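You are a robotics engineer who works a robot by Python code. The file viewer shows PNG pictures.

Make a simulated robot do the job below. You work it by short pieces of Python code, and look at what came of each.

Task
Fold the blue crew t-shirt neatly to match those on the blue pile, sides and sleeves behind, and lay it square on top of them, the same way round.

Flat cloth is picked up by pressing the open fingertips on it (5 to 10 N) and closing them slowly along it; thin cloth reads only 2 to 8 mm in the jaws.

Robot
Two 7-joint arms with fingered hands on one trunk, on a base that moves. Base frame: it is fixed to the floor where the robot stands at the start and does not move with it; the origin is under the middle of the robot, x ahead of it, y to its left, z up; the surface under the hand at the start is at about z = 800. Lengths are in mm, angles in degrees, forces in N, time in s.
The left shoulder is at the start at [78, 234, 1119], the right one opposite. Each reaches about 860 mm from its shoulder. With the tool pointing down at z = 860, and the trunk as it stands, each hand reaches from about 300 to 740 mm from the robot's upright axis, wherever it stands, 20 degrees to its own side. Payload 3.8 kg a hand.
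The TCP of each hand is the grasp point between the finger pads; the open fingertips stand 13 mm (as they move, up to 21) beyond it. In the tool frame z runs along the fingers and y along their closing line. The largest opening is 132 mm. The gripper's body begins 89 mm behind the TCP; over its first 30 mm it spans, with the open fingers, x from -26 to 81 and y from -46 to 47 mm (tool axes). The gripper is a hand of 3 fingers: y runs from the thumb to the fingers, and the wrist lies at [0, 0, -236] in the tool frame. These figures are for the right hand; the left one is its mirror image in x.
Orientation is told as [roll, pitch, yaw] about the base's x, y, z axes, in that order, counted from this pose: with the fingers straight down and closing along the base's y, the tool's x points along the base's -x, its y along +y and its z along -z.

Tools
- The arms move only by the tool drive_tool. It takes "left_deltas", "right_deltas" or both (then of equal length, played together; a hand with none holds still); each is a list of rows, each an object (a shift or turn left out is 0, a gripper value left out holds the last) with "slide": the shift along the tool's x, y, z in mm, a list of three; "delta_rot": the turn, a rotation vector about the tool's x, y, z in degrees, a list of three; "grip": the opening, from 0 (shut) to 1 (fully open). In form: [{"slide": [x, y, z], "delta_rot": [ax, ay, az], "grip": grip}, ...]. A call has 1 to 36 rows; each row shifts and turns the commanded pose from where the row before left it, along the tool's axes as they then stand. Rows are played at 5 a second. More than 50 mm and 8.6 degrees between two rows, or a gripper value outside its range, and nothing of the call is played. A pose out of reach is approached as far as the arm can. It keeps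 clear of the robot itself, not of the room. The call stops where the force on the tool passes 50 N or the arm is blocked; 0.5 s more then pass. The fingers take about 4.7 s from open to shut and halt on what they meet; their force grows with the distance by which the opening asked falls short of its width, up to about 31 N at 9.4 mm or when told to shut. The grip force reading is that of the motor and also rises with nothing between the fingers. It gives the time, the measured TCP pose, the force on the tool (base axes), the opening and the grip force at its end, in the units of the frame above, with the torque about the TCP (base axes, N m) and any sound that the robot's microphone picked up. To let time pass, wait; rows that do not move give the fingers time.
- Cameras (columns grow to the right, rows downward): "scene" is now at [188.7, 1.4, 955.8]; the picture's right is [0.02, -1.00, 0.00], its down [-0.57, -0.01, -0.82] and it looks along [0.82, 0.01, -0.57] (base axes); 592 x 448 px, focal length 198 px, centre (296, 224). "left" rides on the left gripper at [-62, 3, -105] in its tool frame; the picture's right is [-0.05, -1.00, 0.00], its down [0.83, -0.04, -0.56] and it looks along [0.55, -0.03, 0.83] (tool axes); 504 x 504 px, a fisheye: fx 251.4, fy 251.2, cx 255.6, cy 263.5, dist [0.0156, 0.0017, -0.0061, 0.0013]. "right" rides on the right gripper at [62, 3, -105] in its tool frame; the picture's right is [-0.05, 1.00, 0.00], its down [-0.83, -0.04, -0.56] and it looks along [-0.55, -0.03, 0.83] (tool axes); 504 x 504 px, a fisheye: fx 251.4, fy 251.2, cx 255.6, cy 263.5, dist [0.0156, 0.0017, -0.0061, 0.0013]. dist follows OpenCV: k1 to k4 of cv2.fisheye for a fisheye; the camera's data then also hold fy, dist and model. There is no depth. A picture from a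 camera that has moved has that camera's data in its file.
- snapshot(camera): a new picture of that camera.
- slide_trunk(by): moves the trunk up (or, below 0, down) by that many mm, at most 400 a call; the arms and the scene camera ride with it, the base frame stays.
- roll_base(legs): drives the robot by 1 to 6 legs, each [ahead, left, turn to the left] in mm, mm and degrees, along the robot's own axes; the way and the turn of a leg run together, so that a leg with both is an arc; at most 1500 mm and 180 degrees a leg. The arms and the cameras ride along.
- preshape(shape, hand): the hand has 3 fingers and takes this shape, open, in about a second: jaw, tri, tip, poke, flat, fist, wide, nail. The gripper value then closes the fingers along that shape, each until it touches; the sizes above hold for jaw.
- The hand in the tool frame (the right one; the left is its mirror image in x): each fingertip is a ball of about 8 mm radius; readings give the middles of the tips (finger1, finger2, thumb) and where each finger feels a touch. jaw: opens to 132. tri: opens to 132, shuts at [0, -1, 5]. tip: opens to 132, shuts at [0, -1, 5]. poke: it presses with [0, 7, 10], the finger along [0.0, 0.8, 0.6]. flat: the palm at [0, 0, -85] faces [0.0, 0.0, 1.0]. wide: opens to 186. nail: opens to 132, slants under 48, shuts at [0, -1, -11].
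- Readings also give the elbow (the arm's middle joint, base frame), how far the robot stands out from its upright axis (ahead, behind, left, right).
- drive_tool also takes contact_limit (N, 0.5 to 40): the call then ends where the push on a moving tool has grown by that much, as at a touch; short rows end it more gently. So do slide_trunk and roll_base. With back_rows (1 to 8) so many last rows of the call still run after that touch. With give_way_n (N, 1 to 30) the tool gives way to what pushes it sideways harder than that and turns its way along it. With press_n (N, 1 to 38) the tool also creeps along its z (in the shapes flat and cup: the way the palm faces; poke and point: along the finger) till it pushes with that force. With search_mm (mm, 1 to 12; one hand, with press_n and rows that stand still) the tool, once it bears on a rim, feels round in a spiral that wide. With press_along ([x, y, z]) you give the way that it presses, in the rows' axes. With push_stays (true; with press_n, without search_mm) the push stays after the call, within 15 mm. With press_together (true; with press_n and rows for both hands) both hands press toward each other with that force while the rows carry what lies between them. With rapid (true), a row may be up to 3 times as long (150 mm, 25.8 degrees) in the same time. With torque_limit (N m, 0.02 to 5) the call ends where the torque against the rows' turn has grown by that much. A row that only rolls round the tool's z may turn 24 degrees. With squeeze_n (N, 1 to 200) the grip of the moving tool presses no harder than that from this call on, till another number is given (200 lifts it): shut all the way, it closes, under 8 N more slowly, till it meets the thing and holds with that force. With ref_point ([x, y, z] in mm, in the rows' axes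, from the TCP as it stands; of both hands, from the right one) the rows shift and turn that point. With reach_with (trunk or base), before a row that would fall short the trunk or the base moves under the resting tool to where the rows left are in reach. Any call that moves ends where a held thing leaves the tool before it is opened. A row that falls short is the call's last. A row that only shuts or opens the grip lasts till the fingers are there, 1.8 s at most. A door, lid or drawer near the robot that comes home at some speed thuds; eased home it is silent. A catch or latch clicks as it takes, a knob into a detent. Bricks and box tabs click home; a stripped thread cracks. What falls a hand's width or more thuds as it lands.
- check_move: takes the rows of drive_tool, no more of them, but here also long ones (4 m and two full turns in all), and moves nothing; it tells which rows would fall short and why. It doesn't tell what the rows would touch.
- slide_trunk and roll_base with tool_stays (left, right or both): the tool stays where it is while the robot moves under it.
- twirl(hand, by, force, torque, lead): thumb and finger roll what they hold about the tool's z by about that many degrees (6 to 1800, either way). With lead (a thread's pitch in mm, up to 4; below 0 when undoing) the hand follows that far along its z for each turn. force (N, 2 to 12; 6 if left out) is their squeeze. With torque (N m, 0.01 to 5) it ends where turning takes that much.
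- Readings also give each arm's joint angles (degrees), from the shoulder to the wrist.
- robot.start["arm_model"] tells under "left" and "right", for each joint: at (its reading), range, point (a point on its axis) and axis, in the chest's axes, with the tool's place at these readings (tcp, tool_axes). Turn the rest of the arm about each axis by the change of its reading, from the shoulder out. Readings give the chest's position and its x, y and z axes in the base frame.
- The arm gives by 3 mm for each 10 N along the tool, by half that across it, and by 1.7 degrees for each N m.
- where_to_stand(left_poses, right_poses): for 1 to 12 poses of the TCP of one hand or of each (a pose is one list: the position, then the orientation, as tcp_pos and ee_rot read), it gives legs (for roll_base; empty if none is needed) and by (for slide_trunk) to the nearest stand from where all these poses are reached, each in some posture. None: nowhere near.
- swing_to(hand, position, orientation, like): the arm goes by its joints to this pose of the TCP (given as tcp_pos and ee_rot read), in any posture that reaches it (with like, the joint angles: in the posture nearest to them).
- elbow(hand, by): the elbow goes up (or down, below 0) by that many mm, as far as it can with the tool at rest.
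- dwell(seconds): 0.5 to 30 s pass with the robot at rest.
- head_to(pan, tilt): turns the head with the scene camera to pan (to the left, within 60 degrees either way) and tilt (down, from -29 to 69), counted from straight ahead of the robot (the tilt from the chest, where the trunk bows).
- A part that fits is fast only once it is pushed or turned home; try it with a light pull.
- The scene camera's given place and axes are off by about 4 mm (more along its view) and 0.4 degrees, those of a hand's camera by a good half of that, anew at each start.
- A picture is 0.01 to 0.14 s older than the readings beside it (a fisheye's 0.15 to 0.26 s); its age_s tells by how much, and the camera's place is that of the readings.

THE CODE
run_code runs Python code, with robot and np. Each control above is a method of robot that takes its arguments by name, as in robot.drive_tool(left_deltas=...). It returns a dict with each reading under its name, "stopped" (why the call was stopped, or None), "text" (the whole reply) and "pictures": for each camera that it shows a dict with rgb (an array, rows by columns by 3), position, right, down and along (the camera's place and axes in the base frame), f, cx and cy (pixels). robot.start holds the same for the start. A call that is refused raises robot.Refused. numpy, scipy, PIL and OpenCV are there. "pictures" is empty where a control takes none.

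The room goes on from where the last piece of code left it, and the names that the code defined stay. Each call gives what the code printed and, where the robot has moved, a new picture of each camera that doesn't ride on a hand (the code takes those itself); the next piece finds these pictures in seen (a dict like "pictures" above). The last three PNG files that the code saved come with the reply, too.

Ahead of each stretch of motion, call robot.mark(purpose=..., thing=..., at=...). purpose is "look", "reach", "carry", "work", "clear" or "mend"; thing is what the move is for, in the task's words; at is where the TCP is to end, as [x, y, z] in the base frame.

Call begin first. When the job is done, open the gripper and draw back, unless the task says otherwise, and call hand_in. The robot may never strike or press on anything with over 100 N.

Request:
begin()

```text
The code runs in /workdir/runs/start0.
clock: 0.0
left_tcp_pos: [467.7, 269.8, 1036.5]
left_ee_rot: [-0.3, 0.0, -0.1]
left_contact_force: [0.0, 0.0, 0.0]
left_wrist_torque: [0.0, 0.0, 0.0]
left_grip_width: 132.0
left_grip_force: 0.1
left_shape: jaw
left_fingertips: [[-11.9, 73.5, 5.0], [12.1, 73.6, 4.3], [1.4, -75.2, 3.5]]
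left_joint angles: [120.5, 83.8, -75.5, 106.0, 110.6, -98.0, 140.7]
left_elbow: [261.0, 481.1, 1219.9]
right_tcp_pos: [408.7, -157.4, 1003.5]
right_ee_rot: [0.3, -0.6, -0.1]
right_contact_force: [0.0, 0.0, 0.0]
right_wrist_torque: [0.0, 0.0, 0.0]
right_grip_width: 132.0
right_grip_force: 0.0
right_shape: jaw
right_fingertips: [[12.3, 73.4, 5.1], [-12.1, 73.5, 5.0], [-0.3, -75.3, 3.7]]
right_joint angles: [111.5, 70.4, -61.5, 120.6, 107.8, -98.0, -11.9]
right_elbow: [318.2, -439.0, 1187.0]
trunk travel left (down, up): [-406.0, 76.0]
robot x, y, heading: [-1.7, 1.9, 0.0]
stands out: [560.0, 280.0, 550.0, 500.0]
chest position: [31.5, 0.0, 1106.9]
chest axes: [[0.92, 0.0, -0.3918], [0.0, 1.0, 0.0], [0.3918, 0.0, 0.92]]
head pan, tilt: [0.9, 35.0]
at 0 s; pictures: scene
```

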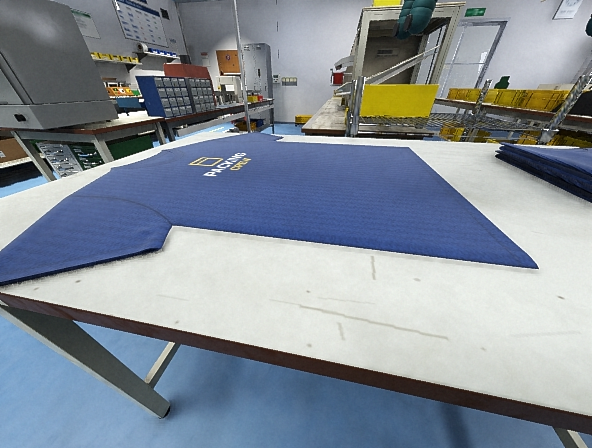

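```python
from PIL import Image
import cv2, json
print(robot.start.keys())
for k,v in robot.start.items():
    if k not in ('pictures','text'): print(k, v)
P={}
for c in ['scene','left','right']:
    r=robot.snapshot(camera=c)
    p=r['pictures'][c]; P[c]=p
    print(c,{k:v for k,v in p.items() if k!='rgb'})
    im=Image.fromarray(p['rgb']); im=im.resize((im.width*2,im.height*2),Image.LANCZOS); im.save(f'{c}.png')
```

```text
dict_keys(['stopped', 'text', 'clock', 'left_tcp_pos', 'left_ee_rot', 'left_contact_force', 'left_wrist_torque', 'left_grip_width', 'left_grip_force', 'left_shape', 'left_fingertips', 'left_joint angles', 'left_elbow', 'right_tcp_pos', 'right_ee_rot', 'right_contact_force', 'right_wrist_torque', 'right_grip_width', 'right_grip_force', 'right_shape', 'right_fingertips', 'right_joint angles', 'right_elbow', 'trunk travel left (down, up)', 'robot x, y, heading', 'stands out', 'chest position', 'chest axes', 'head pan, tilt', 'pictures', 'arm_model'])
stopped None
clock 0.0
left_tcp_pos [467.7, 269.8, 1036.5]
left_ee_rot [-0.3, 0.0, -0.1]
left_contact_force [0.0, 0.0, 0.0]
left_wrist_torque [0.0, 0.0, 0.0]
left_grip_width 132.0
left_grip_force 0.1
left_shape jaw
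left_fingertips [[-11.9, 73.5, 5.0], [12.1, 73.6, 4.3], [1.4, -75.2, 3.5]]
left_joint angles [120.5, 83.8, -75.5, 106.0, 110.6, -98.0, 140.7]
left_elbow [261.0, 481.1, 1219.9]
right_tcp_pos [408.7, -157.4, 1003.5]
right_ee_rot [0.3, -0.6, -0.1]
right_contact_force [0.0, 0.0, 0.0]
right_wrist_torque [0.0, 0.0, 0.0]
right_grip_width 132.0
right_grip_force 0.0
right_shape jaw
right_fingertips [[12.3, 73.4, 5.1], [-12.1, 73.5, 5.0], [-0.3, -75.3, 3.7]]
right_joint angles [111.5, 70.4, -61.5, 120.6, 107.8, -98.0, -11.9]
right_elbow [318.2, -439.0, 1187.0]
trunk travel left (down, up) [-406.0, 76.0]
robot x, y, heading [-1.7, 1.9, 0.0]
stands out [560.0, 280.0, 550.0, 500.0]
chest position [31.5, 0.0, 1106.9]
chest axes [[0.92, 0.0, -0.3918], [0.0, 1.0, 0.0], [0.3918, 0.0, 0.92]]
head pan, tilt [0.9, 35.0]
arm_model {'left': {'at': [120.55, 83.8, -75.52, 105.95, 110.6, -98.0, 140.68], 'range': [[-66.0, 170.0], [-23.0, 147.0], [-147.0, 147.0], [2.0, 144.0], [-164.0, 164.0], [-115.0, 115.0], [-172.0, 172.0]], 'point': [[20.0, 173.9, 0.0], [37.6, 233.8, 29.4], [70.6, 312.9, 74.3], [166.6, 480.6, 194.5], [231.1, 426.2, 247.7], [336.3, 271.0, 323.8], [357.8, 270.7, 273.2]], 'axis': [[0.0, -0.9553, -0.2955], [-0.5083, -0.2545, 0.8227], [-0.3418, -0.8173, -0.464], [0.6897, 0.1172, -0.7145], [-0.5198, 0.7671, -0.376], [-0.7145, -0.6316, -0.3009], [-0.3914, 0.0044, 0.9202]], 'slides': [False, False, False, False, False, False, False], 'tcp': [428.8, 269.9, 106.3], 'tool_axes': [[-0.9202, 0.0026, -0.3914], [0.0041, 1.0, -0.003], [0.3914, -0.0044, -0.9202]]}, 'right': {'at': [111.51, 70.42, -61.49, 120.64, 107.82, -98.05, -11.86], 'range': [[-66.0, 170.0], [-23.0, 147.0], [-147.0, 147.0], [2.0, 144.0], [-164.0, 164.0], [-115.0, 115.0], [-172.0, 172.0]], 'point': [[20.0, -173.9, 0.0], [39.0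, -234.7, 26.6], [92.8, -302.4, 69.8], [232.7, -439.5, 185.8], [266.4, -354.4, 225.5], [292.6, -158.6, 269.2], [314.7, -158.2, 218.8]], 'axis': [[0.0, -0.9553, 0.2955], [0.3667, -0.2749, -0.8888], [0.5569, -0.7004, 0.4464], [-0.6779, -0.0728, 0.7315], [0.1291, 0.9678, 0.2159], [0.8964, -0.207, 0.3919], [0.4017, 0.0061, -0.9157]], 'slides': [False, False, False, False, False, False, False], 'tcp': [387.5, -157.1, 52.7], 'tool_axes': [[-0.9158, 0.0015, -0.4017], [-0.001, 1.0, 0.0062], [0.4017, 0.0061, -0.9157]]}}
scene {'position': array([188.7,   1.4, 955.8]), 'right': array([ 0.016 , -0.9999,  0.    ]), 'down': array([-0.5729, -0.0092, -0.8196]), 'along': array([ 0.8195,  0.0131, -0.573 ]), 'f': 198.4, 'cx': 296.0, 'cy': 224.0, 'age_s': 0.096}
left {'position': array([ 529.3,  273.5, 1142.2]), 'right': array([ 0.0501, -0.9988,  0.005 ]), 'down': array([-0.8311, -0.0389,  0.5547]), 'along': array([-0.5539, -0.032 , -0.832 ]), 'f': 251.4, 'cx': 255.6, 'cy': 263.5, 'fy': 251.2, 'dist': array([ 0.0156,  0.0017, -0.0061,  0.0013]), 'model': 'fisheye', 'age_s': 0.212}
right {'position': array([ 344.3, -154.5, 1106.7]), 'right': array([0.0529, 0.9986, 0.006 ]), 'down': array([ 0.824 , -0.047 ,  0.5647]), 'along': array([ 0.5642, -0.0249, -0.8254]), 'f': 251.4, 'cx': 255.6, 'cy': 263.5, 'fy': 251.2, 'dist': array([ 0.0156,  0.0017, -0.0061,  0.0013]), 'model': 'fisheye', 'age_s': 0.236}
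at 0 s; pictures: scene.png, left.png, right.png
```

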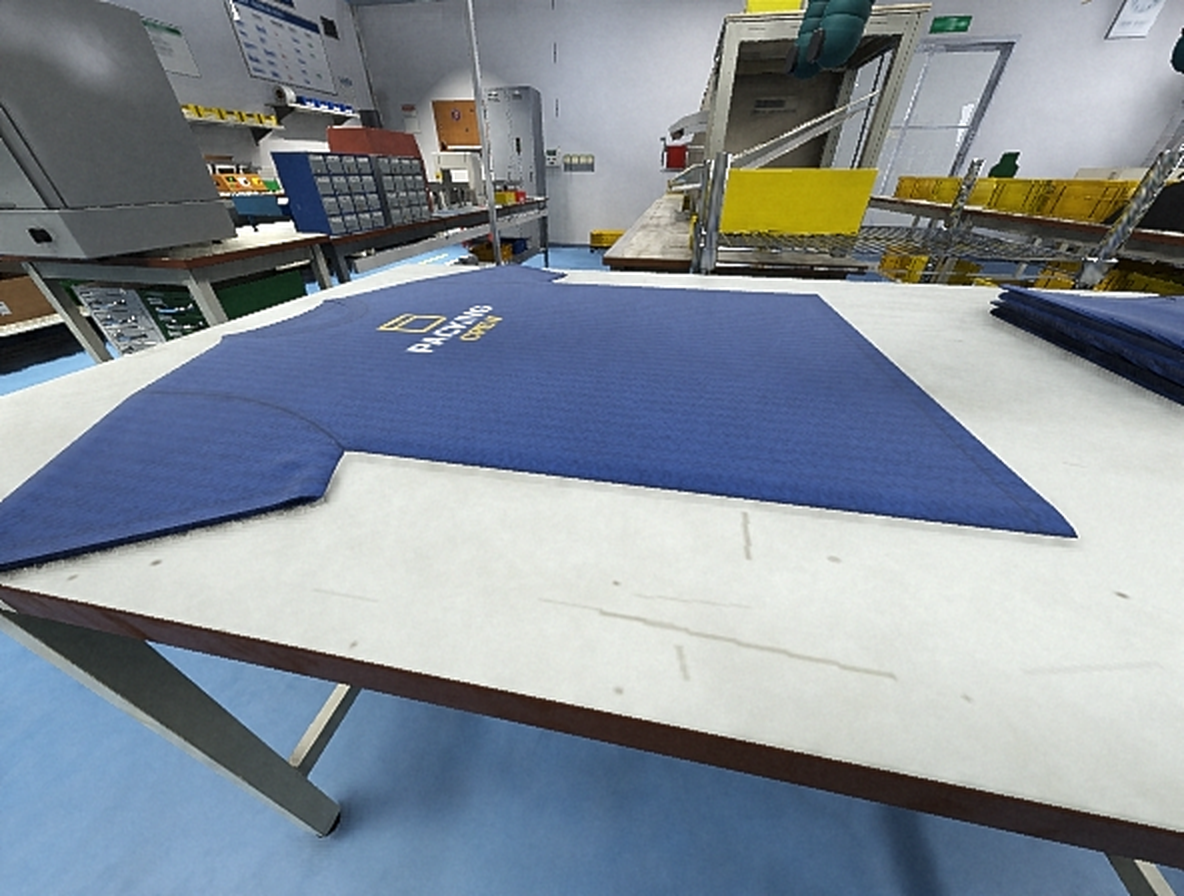

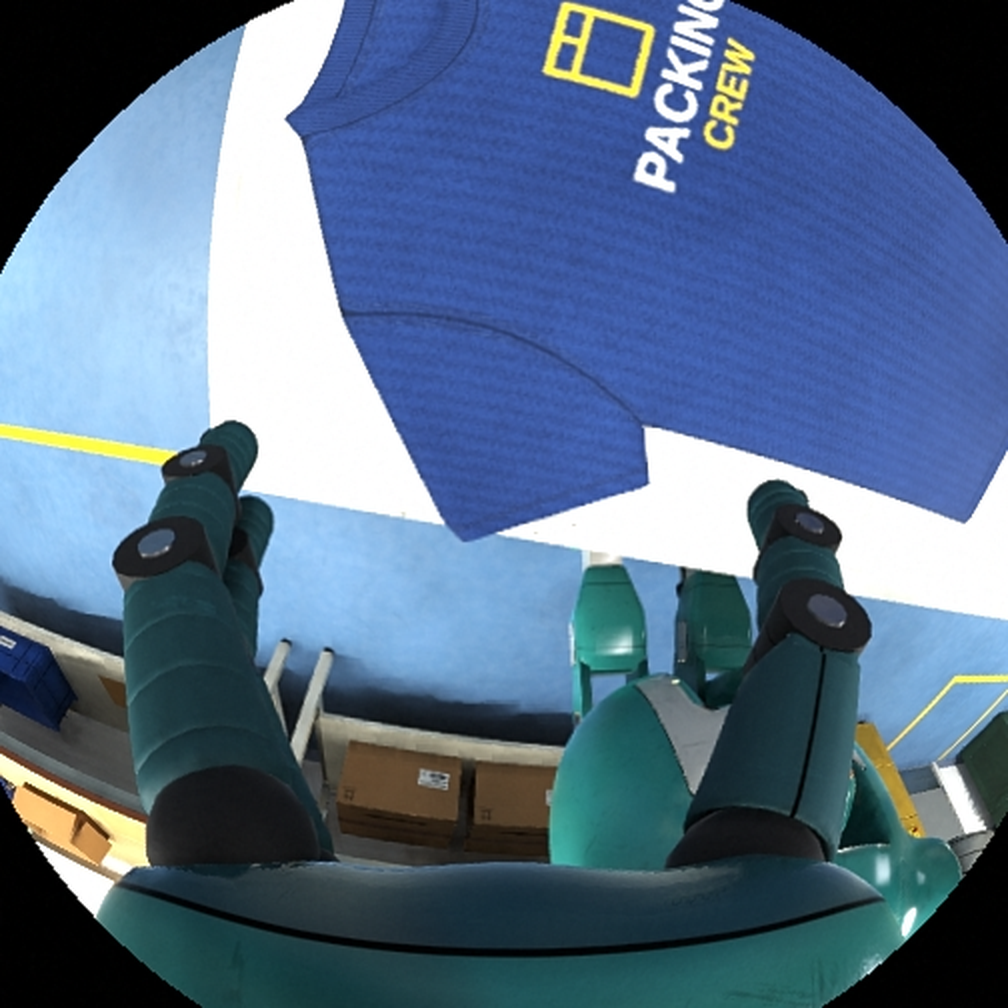

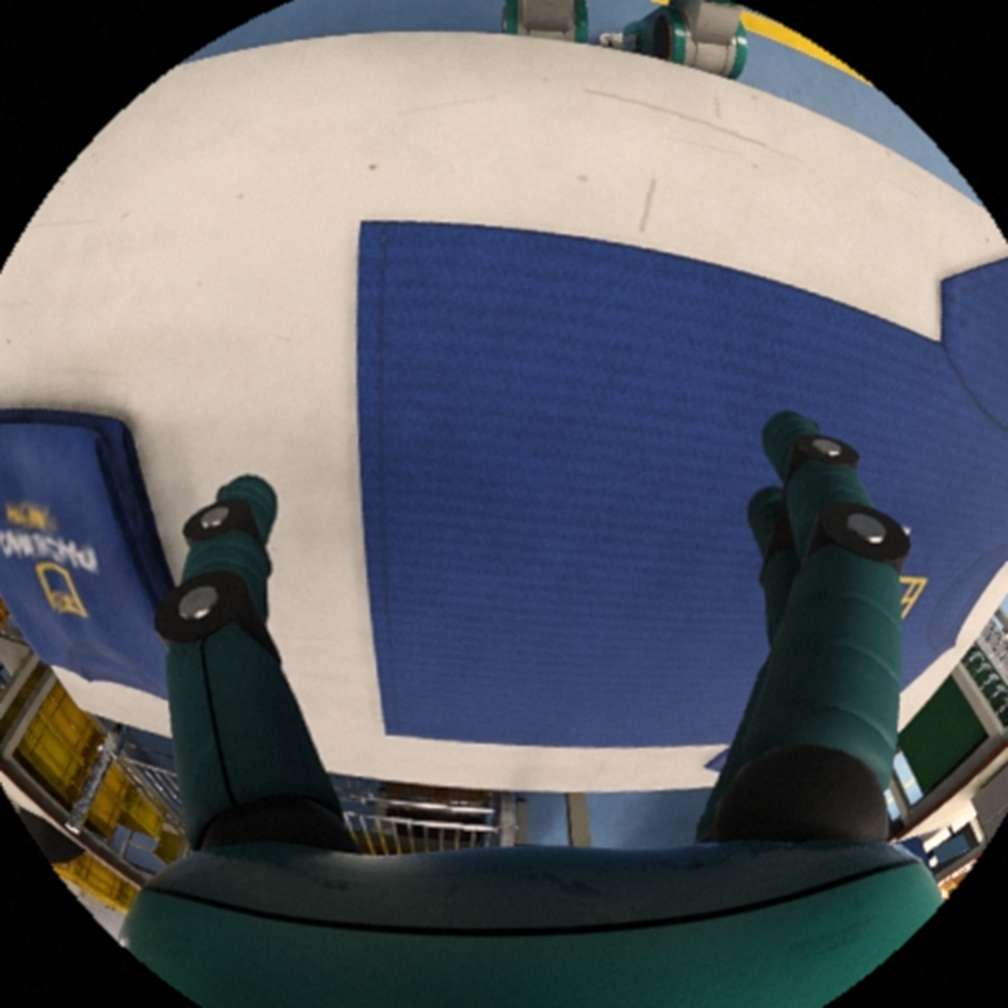

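```python
def project(p, X):
    X=np.asarray(X,float); d=X-p['position']
    x=d@p['right']; y=d@p['down']; z=d@p['along']
    if p.get('model')=='fisheye':
        r=np.hypot(x,y); th=np.arctan2(r,z); k=p['dist']
        thd=th*(1+k[0]*th**2+k[1]*th**4+k[2]*th**6+k[3]*th**8)
        s=thd/np.maximum(r,1e-9)
        u=p['f']*x*s+p['cx']; v=p['fy']*y*s+p['cy']
        ok=th<1.2
    else:
        zz=np.where(z>1,z,1)
        u=p['f']*x/zz+p['cx']; v=p['f']*y/zz+p['cy']; ok=z>1
    return u,v,ok
def ray(p,u,v):
    if p.get('model')=='fisheye':
        a=(u-p['cx'])/p['f']; b=(v-p['cy'])/p['fy']; thd=np.hypot(a,b); th=thd; k=p['dist']
        for _ in range(20):
            th=thd/(1+k[0]*th**2+k[1]*th**4+k[2]*th**6+k[3]*th**8)
        s=np.sin(th)/max(thd,1e-9)
        d=a*s*p['right']+b*s*p['down']+np.cos(th)*p['along']
    else:
        d=(u-p['cx'])/p['f']*p['right']+(v-p['cy'])/p['f']*p['down']+p['along']
    return d/np.linalg.norm(d)
def hit(p,u,v,z=800):
    d=ray(p,u,v); t=(z-p['position'][2])/d[2]; return p['position']+t*d
def tri(obs):
    A=np.zeros((3,3)); b=np.zeros(3)
    for p,u,v in obs:
        d=ray(p,u,v); M=np.eye(3)-np.outer(d,d); A+=M; b+=M@p['position']
    X=np.linalg.solve(A,b)
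    res=[np.linalg.norm(np.cross(X-p['position'],ray(p,u,v))) for p,u,v in obs]
    return X,res
def ortho(p,z=800,xr=(150,1250),yr=(-900,700),s=0.8,grid=100,name=None):
    # picture: up = +x, left = +y
    H=int((xr[1]-xr[0])*s); W=int((yr[1]-yr[0])*s)
    xs=xr[1]-(np.arange(H)+.5)/s; ys=yr[1]-(np.arange(W)+.5)/s
    X=np.stack([np.repeat(xs[:,None],W,1),np.repeat(ys[None],H,0),np.full((H,W),z)],-1)
    u,v,ok=project(p,X)
    u=np.where(ok,u,-10); v=np.where(ok,v,-10)
    im=cv2.remap(p['rgb'],u.astype('f4')-.5,v.astype('f4')-.5,cv2.INTER_CUBIC)
    im=np.ascontiguousarray(im)
    if grid:
        ov=im.copy()
        for x in range(int(np.ceil(xr[0]/grid))*grid,int(xr[1]),grid):
            r=int((xr[1]-x)*s); cv2.line(ov,(0,r),(W,r),(255,0,0),1); cv2.putText(im,str(x),(2,r-2),0,.4,(255,60,0),1);cv2.putText(ov,str(x),(2,r-2),0,.4,(255,60,0),1)
        for y in range(int(np.ceil(yr[0]/grid))*grid,int(yr[1]),grid):
            c=int((yr[1]-y)*s); cv2.line(ov,(c,0),(c,H),(255,0,0),1); cv2.putText(im,str(y),(c+2,12),0,.4,(255,60,0),1);cv2.putText(ov,str(y),(c+2,12),0,.4,(255,60,0),1)
        im=cv2.addWeighted(im,.6,ov,.4,0)
    if name: Image.fromarray(im).save(name)
    return im
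def big(p,name,k=2,box=None):
    im=Image.fromarray(p['rgb'])
    if box: im=im.crop(box)
    im.resize((int(im.width*k),int(im.height*k)),Image.LANCZOS).save(name)
P0=dict(P)
for c in P: ortho(P[c],name=f'o_{c}.png')
print(tri([(P['scene'],538.5,268.5),(P['right'],180.5,111),(P['left'],483,261)]))
print(tri([(P['scene'],172,225.5),(P['right'],470.5,171.5),(P['left'],322.5,213)]))
print(tri([(P['scene'],409,147.5),(P['right'],193,367)]))
```

```text
(array([ 333.52713381, -241.06294934,  804.22223154]), [np.float64(2.291587659333108), np.float64(2.4079795546080036), np.float64(2.5194805995005662)])
(array([398.68893362, 167.99012485, 806.61535917]), [np.float64(1.7003969825638154), np.float64(1.9774561905202819), np.float64(0.8669446302814354)])
(array([ 817.61497672, -323.08139199,  805.05155111]), [np.float64(6.523358923911445), np.float64(6.523358923911586)])
at 0 s; pictures: o_scene.png, o_left.png, o_right.png
```

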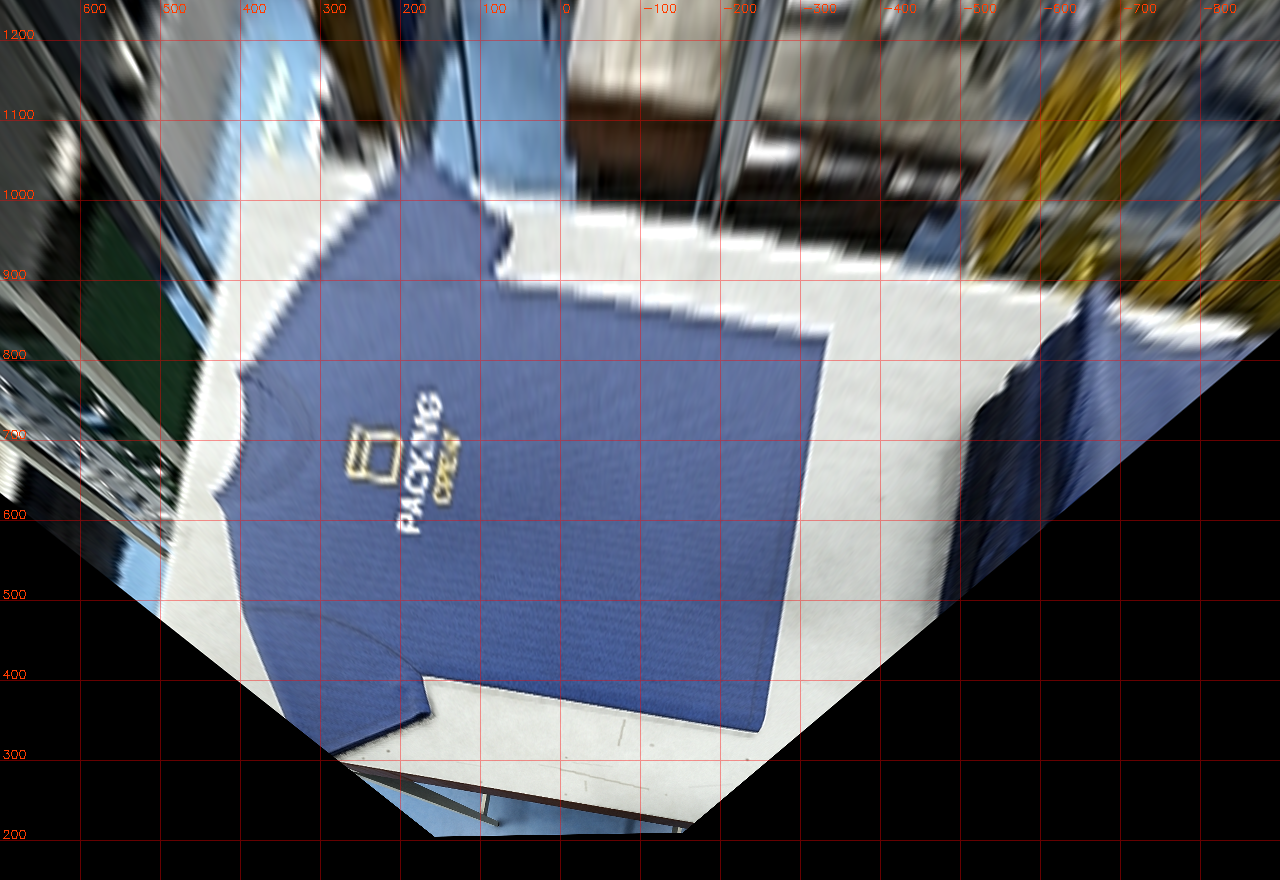

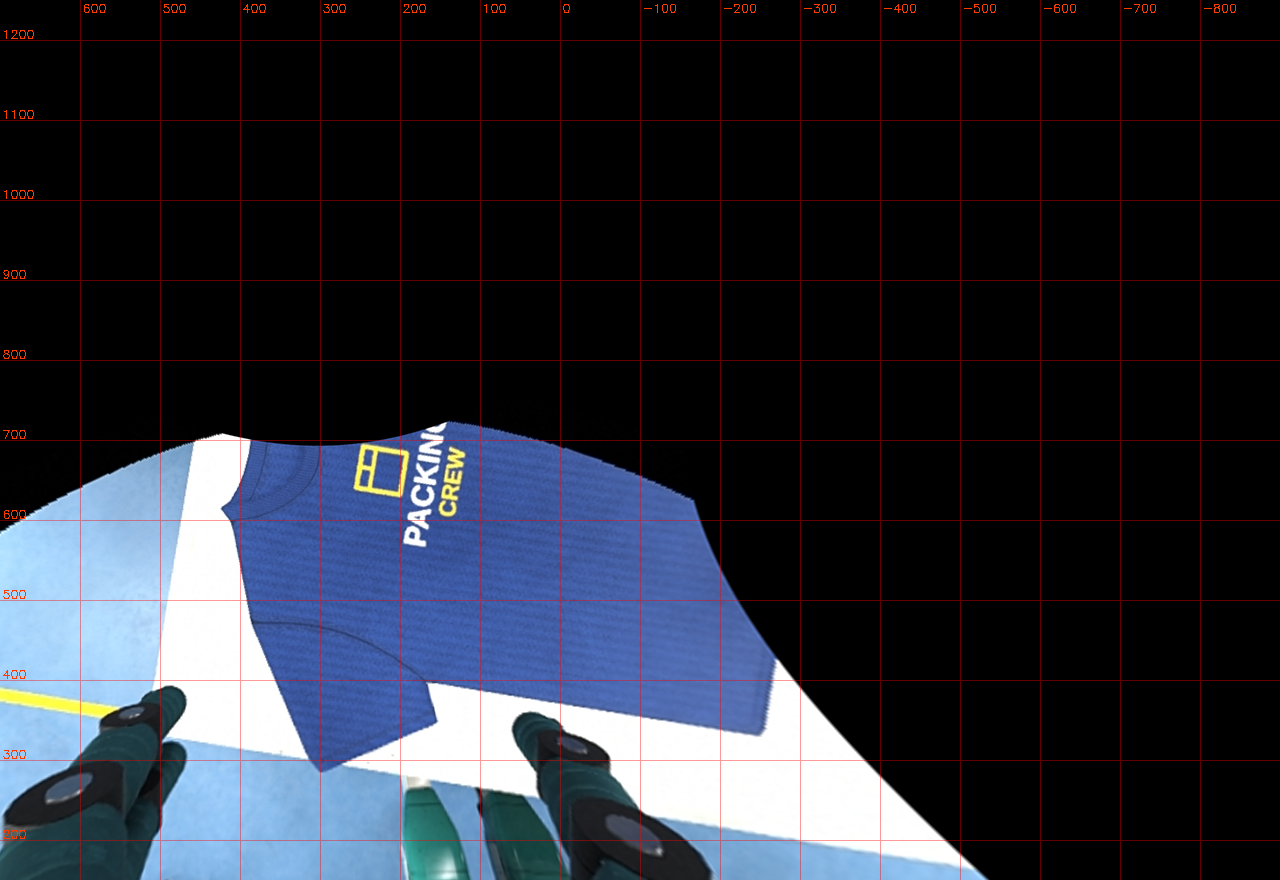

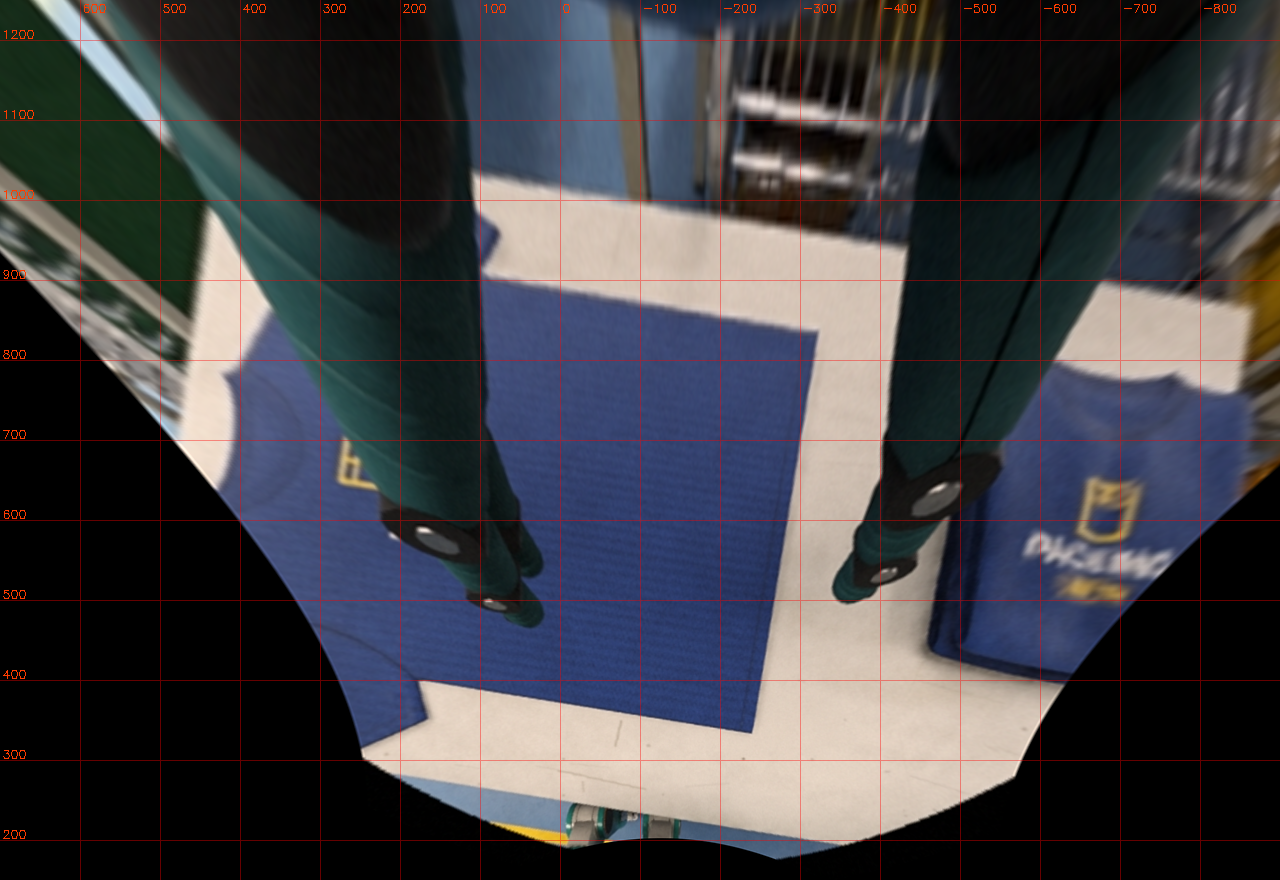

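```python
robot.mark(purpose='look',thing='blue pile',at=[408.7,-157.4,1003.5])
r=robot.head_to(pan=-45,tilt=25)
print(r['text'])
p=robot.snapshot(camera='scene')['pictures']['scene']; P1=p
big(p,'a.png',2)
big(p,'b.png',5,box=(200,120,460,260))
```

```text
clock: 1.5
left_tcp_pos: [467.7, 269.8, 1036.5]
left_ee_rot: [-0.3, 0.0, -0.1]
left_contact_force: [0.0, 0.0, 0.0]
left_wrist_torque: [0.01, 0.0, 0.0]
left_grip_width: 132.0
left_grip_force: 0.1
left_shape: jaw
left_fingertips: [[-11.9, 73.5, 5.0], [12.1, 73.6, 4.3], [1.4, -75.2, 3.5]]
left_joint angles: [120.5, 83.8, -75.5, 106.0, 110.6, -98.0, 140.7]
left_elbow: [261.0, 481.1, 1219.9]
right_tcp_pos: [408.7, -157.4, 1003.5]
right_ee_rot: [0.4, -0.6, -0.1]
right_contact_force: [-0.1, 0.1, 0.0]
right_wrist_torque: [0.0, -0.02, 0.01]
right_grip_width: 132.0
right_grip_force: 0.0
right_shape: jaw
right_fingertips: [[12.3, 73.4, 5.1], [-12.1, 73.5, 5.0], [-0.3, -75.3, 3.7]]
right_joint angles: [111.5, 70.4, -61.5, 120.6, 107.8, -98.0, -11.9]
right_elbow: [318.2, -439.0, 1187.0]
trunk travel left (down, up): [-406.0, 76.0]
robot x, y, heading: [-1.7, 1.9, 0.0]
stands out: [560.0, 280.0, 550.0, 500.0]
chest position: [31.5, 0.0, 1106.9]
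chest axes: [[0.92, 0.0, -0.3918], [0.0, 1.0, 0.0], [0.3918, 0.0, 0.92]]
head pan, tilt: [-44.9, 24.9]
at 2 s; pictures: scene, a.png, b.png
```

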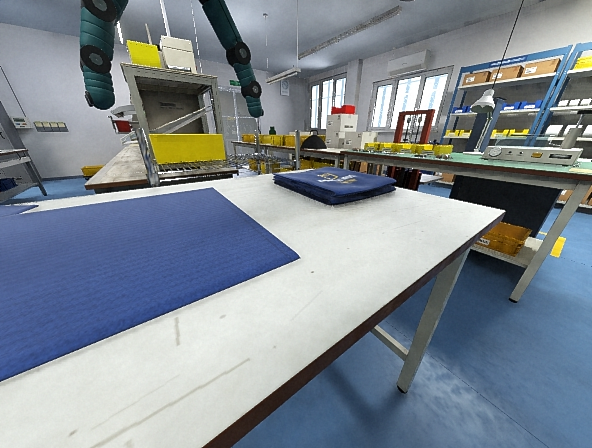

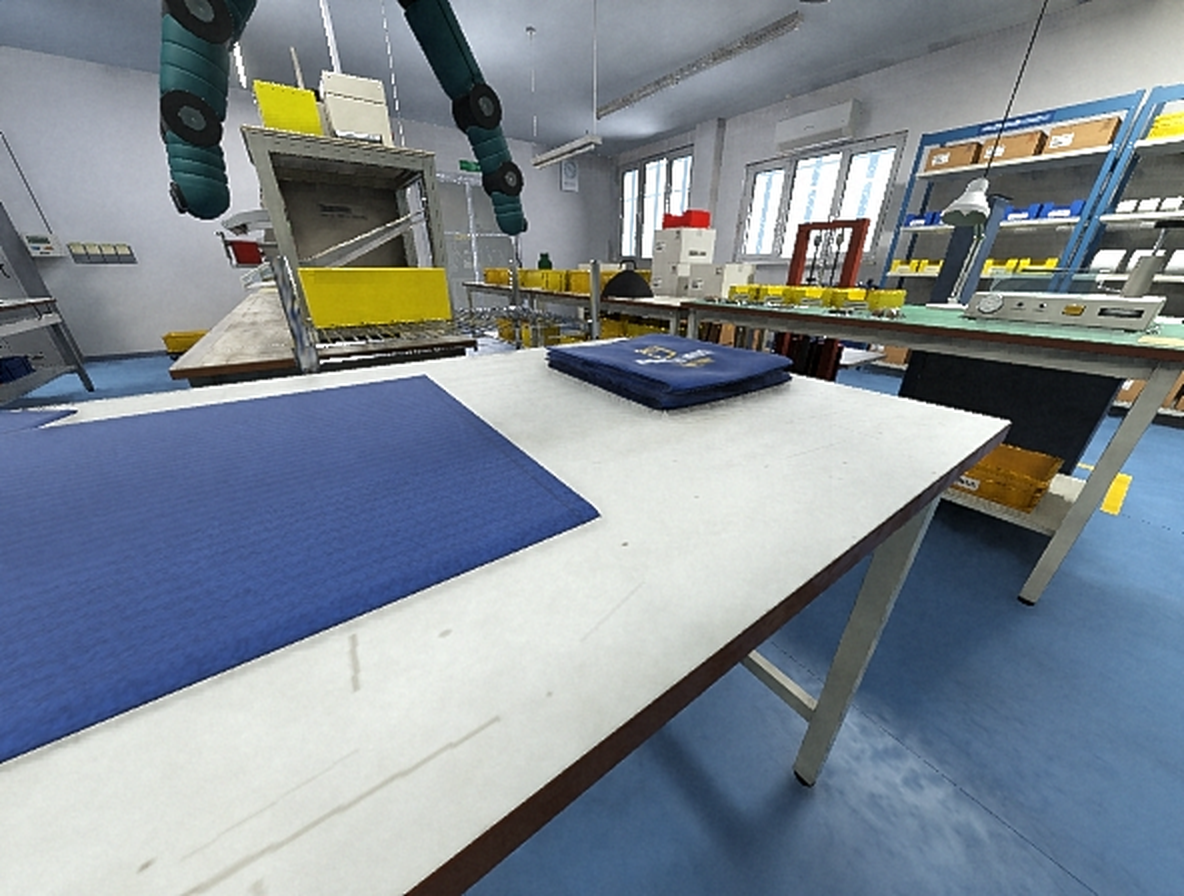

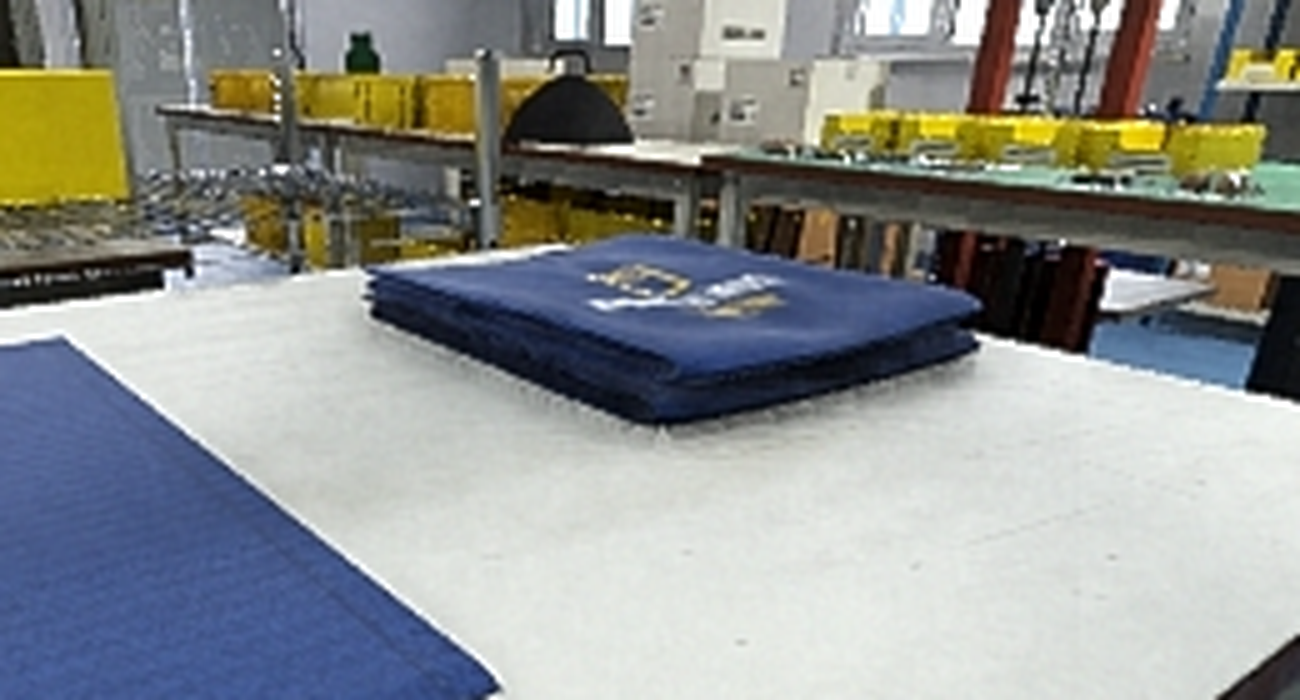

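```python
def b2(x,y): return 200+x/5,120+y/5
ang=np.radians(-9.4)
U=np.array([np.cos(ang),np.sin(ang),0]); V=np.array([-np.sin(ang),np.cos(ang),0]); Z=np.array([0,0,1.])
def T(X): X=np.asarray(X,float); return np.round(np.array([X@U,X@V,X[2]]),1)
def B(u,v,z): return u*U+v*V+z*Z
for nm,(x,y) in dict(nl_b=(660,424),nr_b=(980,349),fl_b=(372,318)).items():
    print(nm,[T(hit(P1,*b2(x,y),z)) for z in (800,804)])
for nm,(x,y) in dict(nl_t=(680,376),nr_t=(984,303),fl_t=(366,268),fr_t=(665,236)).items():
    print(nm,[T(hit(P1,*b2(x,y),z)) for z in (830,835,840,845)])
print('table corner',T(hit(P1,505,210.5,800)),T(hit(P1,203,447,800)))
def orthoT(p,z=803,ur=(150,1100),vr=(-850,650),s=0.9,grid=100,name=None):
    q=dict(p); R=np.stack([U,V,Z])
    for k in ('position','right','down','along'): q[k]=R@p[k]
    return ortho(q,z,ur,vr,s,grid,name)
orthoT(P0['right'],z=838,ur=(400,950),vr=(-750,-300),s=2,grid=50,name='a.png')
orthoT(P1,z=838,ur=(400,950),vr=(-750,-300),s=2,grid=50,name='b.png')
orthoT(P0['left'],z=803,ur=(200,750),vr=(-250,650),s=1.5,grid=50,name='c.png')
```

```text
nl_b [array([ 517.7, -397.3,  800. ]), array([ 509.7, -388.9,  804. ])]
nr_b [array([ 502. , -672.6,  800. ]), array([ 494.3, -657.8,  804. ])]
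fl_b [array([ 807.2, -391.6,  800. ]), array([ 792.5, -383.4,  804. ])]
nl_t [array([ 503.1, -393.3,  830. ]), array([ 491.5, -380.8,  835. ]), array([ 479.9, -368.3,  840. ]), array([ 468.3, -355.7,  845. ])]
nr_t [array([ 504.4, -669.9,  830. ]), array([ 492.8, -647.7,  835. ]), array([ 481.2, -625.4,  840. ]), array([ 469.5, -603.1,  845. ])]
fl_t [array([ 837.2, -405.3,  830. ]), array([ 813.9, -392.3,  835. ]), array([ 790.5, -379.4,  840. ]), array([ 767.1, -366.4,  845. ])]
fr_t [array([ 813.5, -694. ,  830. ]), array([ 790.9, -670.9,  835. ]), array([ 768.4, -647.8,  840. ]), array([ 745.9, -624.6,  845. ])]
table corner [ 246.3 -707.3  800. ] [248.8 -22.3 800. ]
at 2 s; pictures: a.png, b.png, c.png
```

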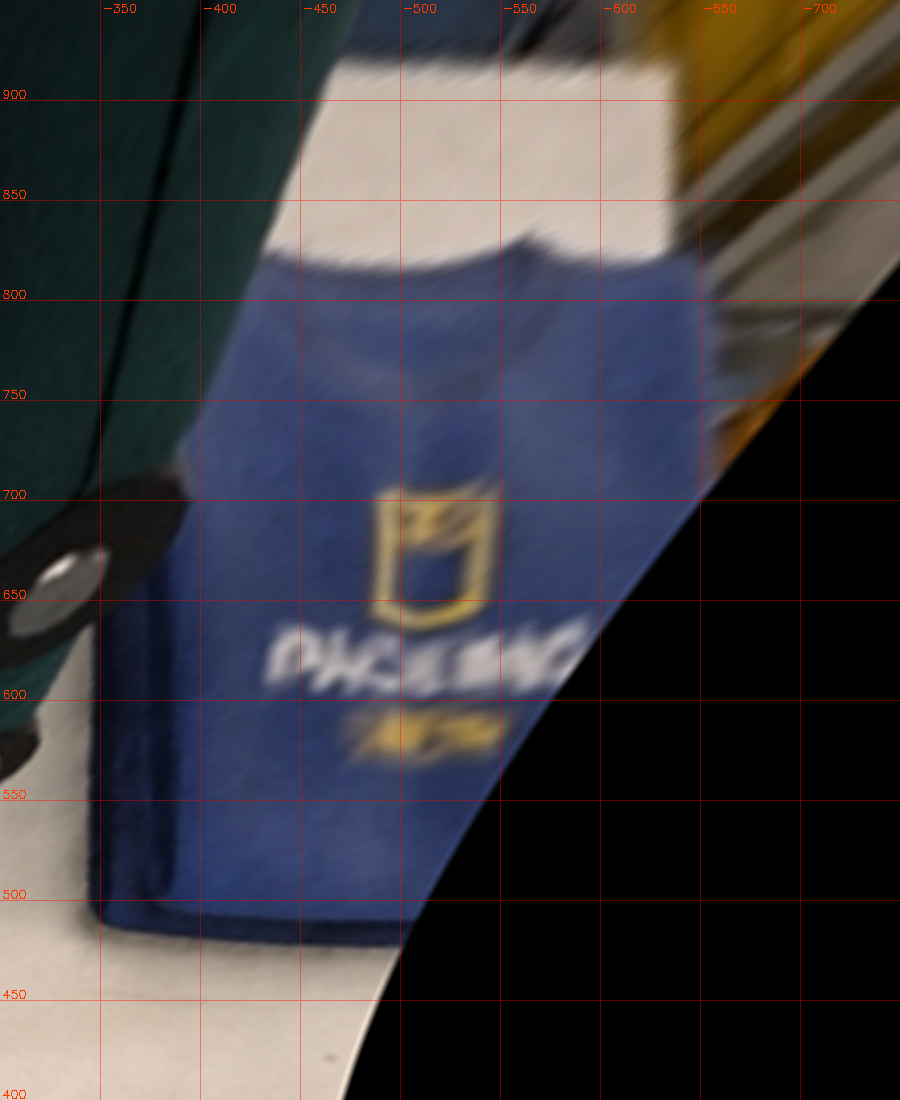

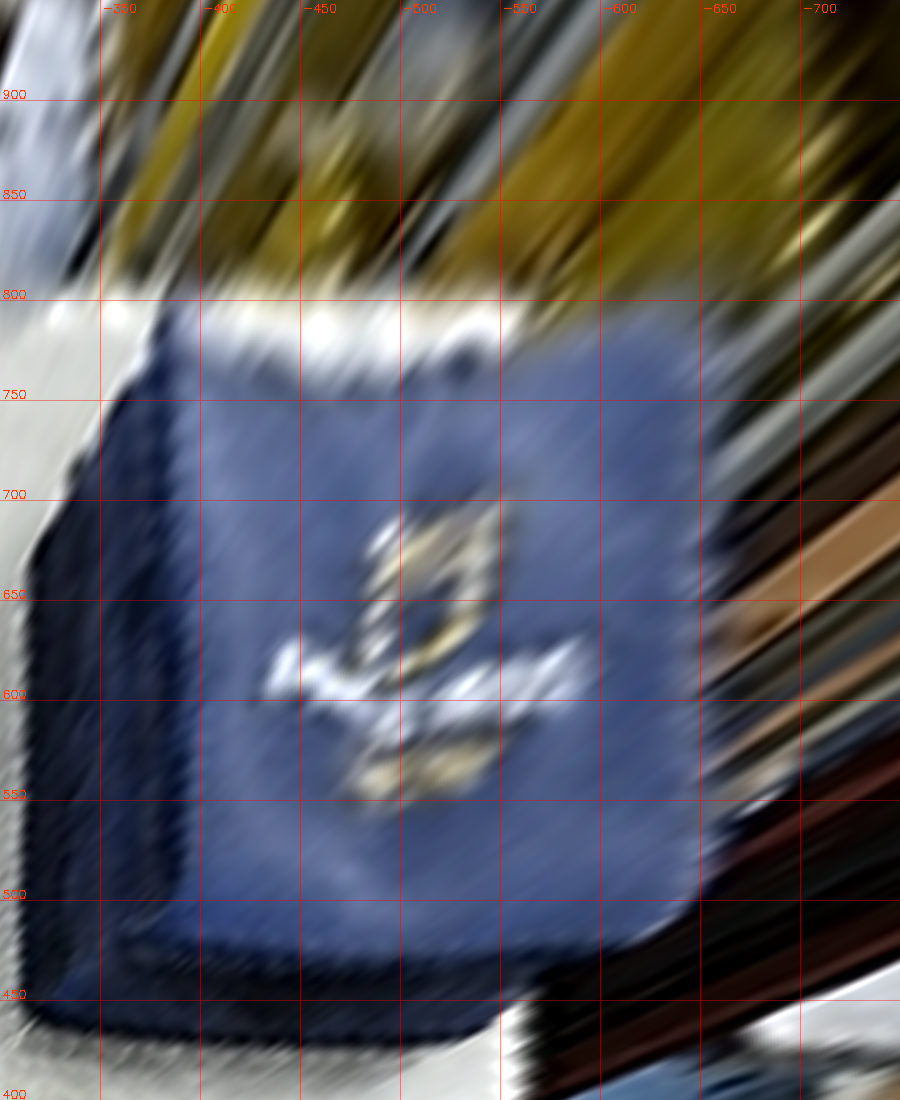

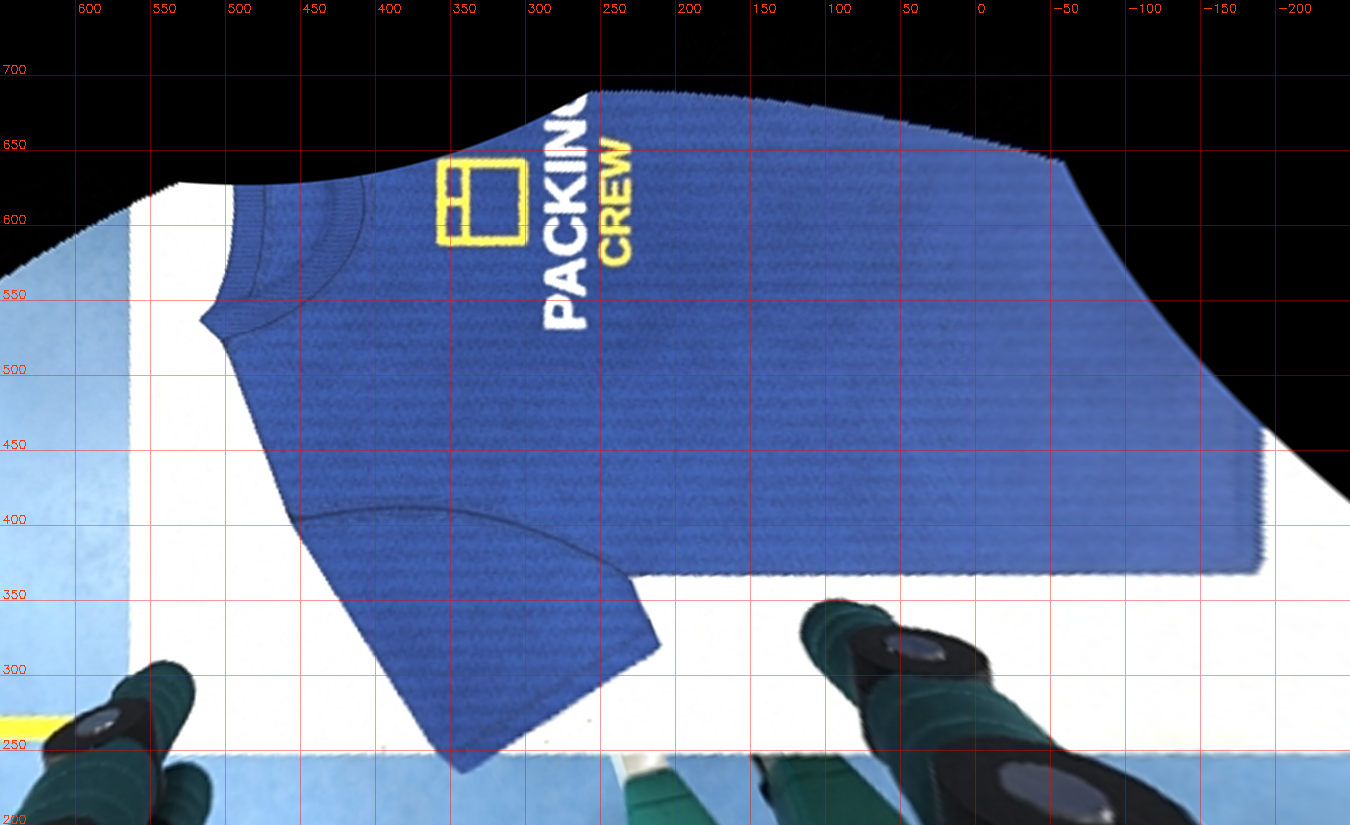

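```python
from scipy.spatial.transform import Rotation as Rot, Slerp
R0=np.diag([-1.,1,-1])
RT=np.stack([U,V,Z],1)   # table axes -> base
def Rof(rpy): return Rot.from_euler('xyz',rpy,degrees=True).as_matrix()@R0
def rpy(R): return Rot.from_matrix(R@R0.T).as_euler('xyz',degrees=True)
def ori(yaw,tilt=0,side=0):
    # yaw in table axes; tilt>0: fingers point away from robot (+u); side>0: fingers point to +v
    return RT@Rot.from_euler('y',-tilt,degrees=True).as_matrix()@Rot.from_euler('x',side,degrees=True).as_matrix()@Rot.from_euler('z',yaw,degrees=True).as_matrix()@R0
S={}
def upd(r,show=True):
    S.update({k:v for k,v in r.items() if k not in('pictures',)})
    if show:
        print('stopped',r.get('stopped'),'clock',r.get('clock'),'base',r.get('robot x, y, heading'),'chest',r.get('chest position'))
        for h in('left','right'):
            f=np.array(r[h+'_contact_force'])
            print(h,'uvz',T(r[h+'_tcp_pos']),'rot',r[h+'_ee_rot'],'F',T(f),'w',r[h+'_grip_width'],'gf',r[h+'_grip_force'],'q',r[h+'_joint angles'])
            print('    tips',r[h+'_fingertips'],{k:v for k,v in r.items() if k.startswith(h) and 'touch' in k})
        for k in r:
            if 'sound' in k: print(k,r[k])
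    return r
def pose(h): return np.array(S[h+'_tcp_pos'],float),Rof(S[h+'_ee_rot'])
def rows(h,path,start=None):
    p,R=start if start is not None else pose(h); out=[]
    for it in path:
        q,Q=it[0],it[1]; g=it[2] if len(it)>2 else None
        row={'slide':[float(a) for a in R.T@(q-p)],'delta_rot':[float(a) for a in Rot.from_matrix(R.T@Q).as_rotvec(degrees=True)]}
        if g is not None: row['grip']=float(g)
        out.append(row); p,R=q,Q
    return out
def ease(n,a=0.25):
    t=(np.arange(200*n)+.5)/(200*n); v=np.minimum(1,np.minimum(t,1-t)/a); c=np.cumsum(v); c/=c[-1]
    return c[199::200]
def slerp(Ra,Rb,s): return Ra@Rot.from_rotvec(Rot.from_matrix(Ra.T@Rb).as_rotvec()*s).as_matrix()
def snap(c): return robot.snapshot(camera=c)['pictures'][c]
robot.mark(purpose='reach',thing='blue crew t-shirt',at=list(B(477,455,880)))
r=upd(robot.roll_base(legs=[[14,147,-9.4]]))
r=upd(robot.head_to(pan=0,tilt=28),False)
print(r['text'])
P2={c:snap(c) for c in('scene','left','right')}
for c in P2: orthoT(P2[c],z=803,ur=(200,1050),vr=(-750,650),name=f'o_{c}.png')
```

```text
stopped None clock 3.6 base [22.9, 149.0, -9.1] chest [56.5, 139.8, 1106.9]
left uvz [ 468.8  417.5 1037.1] rot [-0.2, 0.0, -9.5] F [-0.1 -0.1  0.3] w 132.0 gf 0.1 q [120.5, 83.8, -75.5, 105.9, 110.6, -98.0, 140.7]
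    tips [[-11.9, 73.5, 5.0], [12.1, 73.6, 4.3], [1.4, -75.2, 3.5]] {}
right uvz [ 410.3   -9.7 1003.6] rot [0.4, -0.6, -9.4] F [-0.4  0.  -0.2] w 132.0 gf 0.1 q [111.5, 70.4, -61.5, 120.6, 107.8, -98.1, -11.9]
    tips [[12.3, 73.4, 5.1], [-12.1, 73.5, 5.0], [-0.3, -75.3, 3.7]] {}
clock: 5.1
left_tcp_pos: [531.1, 336.4, 1036.6]
left_ee_rot: [-0.3, 0.0, -9.5]
left_contact_force: [0.0, -0.1, 0.0]
left_wrist_torque: [0.02, 0.0, 0.0]
left_grip_width: 132.0
left_grip_force: 0.1
left_shape: jaw
left_fingertips: [[-11.9, 73.5, 5.0], [12.1, 73.6, 4.3], [1.4, -75.2, 3.5]]
left_joint angles: [120.5, 83.8, -75.5, 106.0, 110.6, -98.0, 140.7]
left_elbow: [360.9, 578.1, 1220.0]
right_tcp_pos: [403.6, -75.4, 1003.5]
right_ee_rot: [0.4, -0.6, -9.4]
right_contact_force: [-0.3, 0.1, 0.1]
right_wrist_torque: [-0.02, -0.05, 0.0]
right_grip_width: 132.0
right_grip_force: 0.1
right_shape: jaw
right_fingertips: [[12.3, 73.4, 5.1], [-12.1, 73.5, 5.0], [-0.3, -75.3, 3.7]]
right_joint angles: [111.5, 70.4, -61.5, 120.6, 107.8, -98.0, -11.9]
right_elbow: [268.9, -339.0, 1186.9]
trunk travel left (down, up): [-406.0, 76.0]
robot x, y, heading: [23.0, 149.4, -9.1]
stands out: [560.0, 280.0, 550.0, 500.0]
chest position: [56.9, 140.7, 1106.8]
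chest axes: [[0.9078, -0.1494, -0.3918], [0.1624, 0.9867, 0.0], [0.3866, -0.0636, 0.92]]
head pan, tilt: [0.0, 27.9]
at 5 s; pictures: scene, o_scene.png, o_left.png, o_right.png
```

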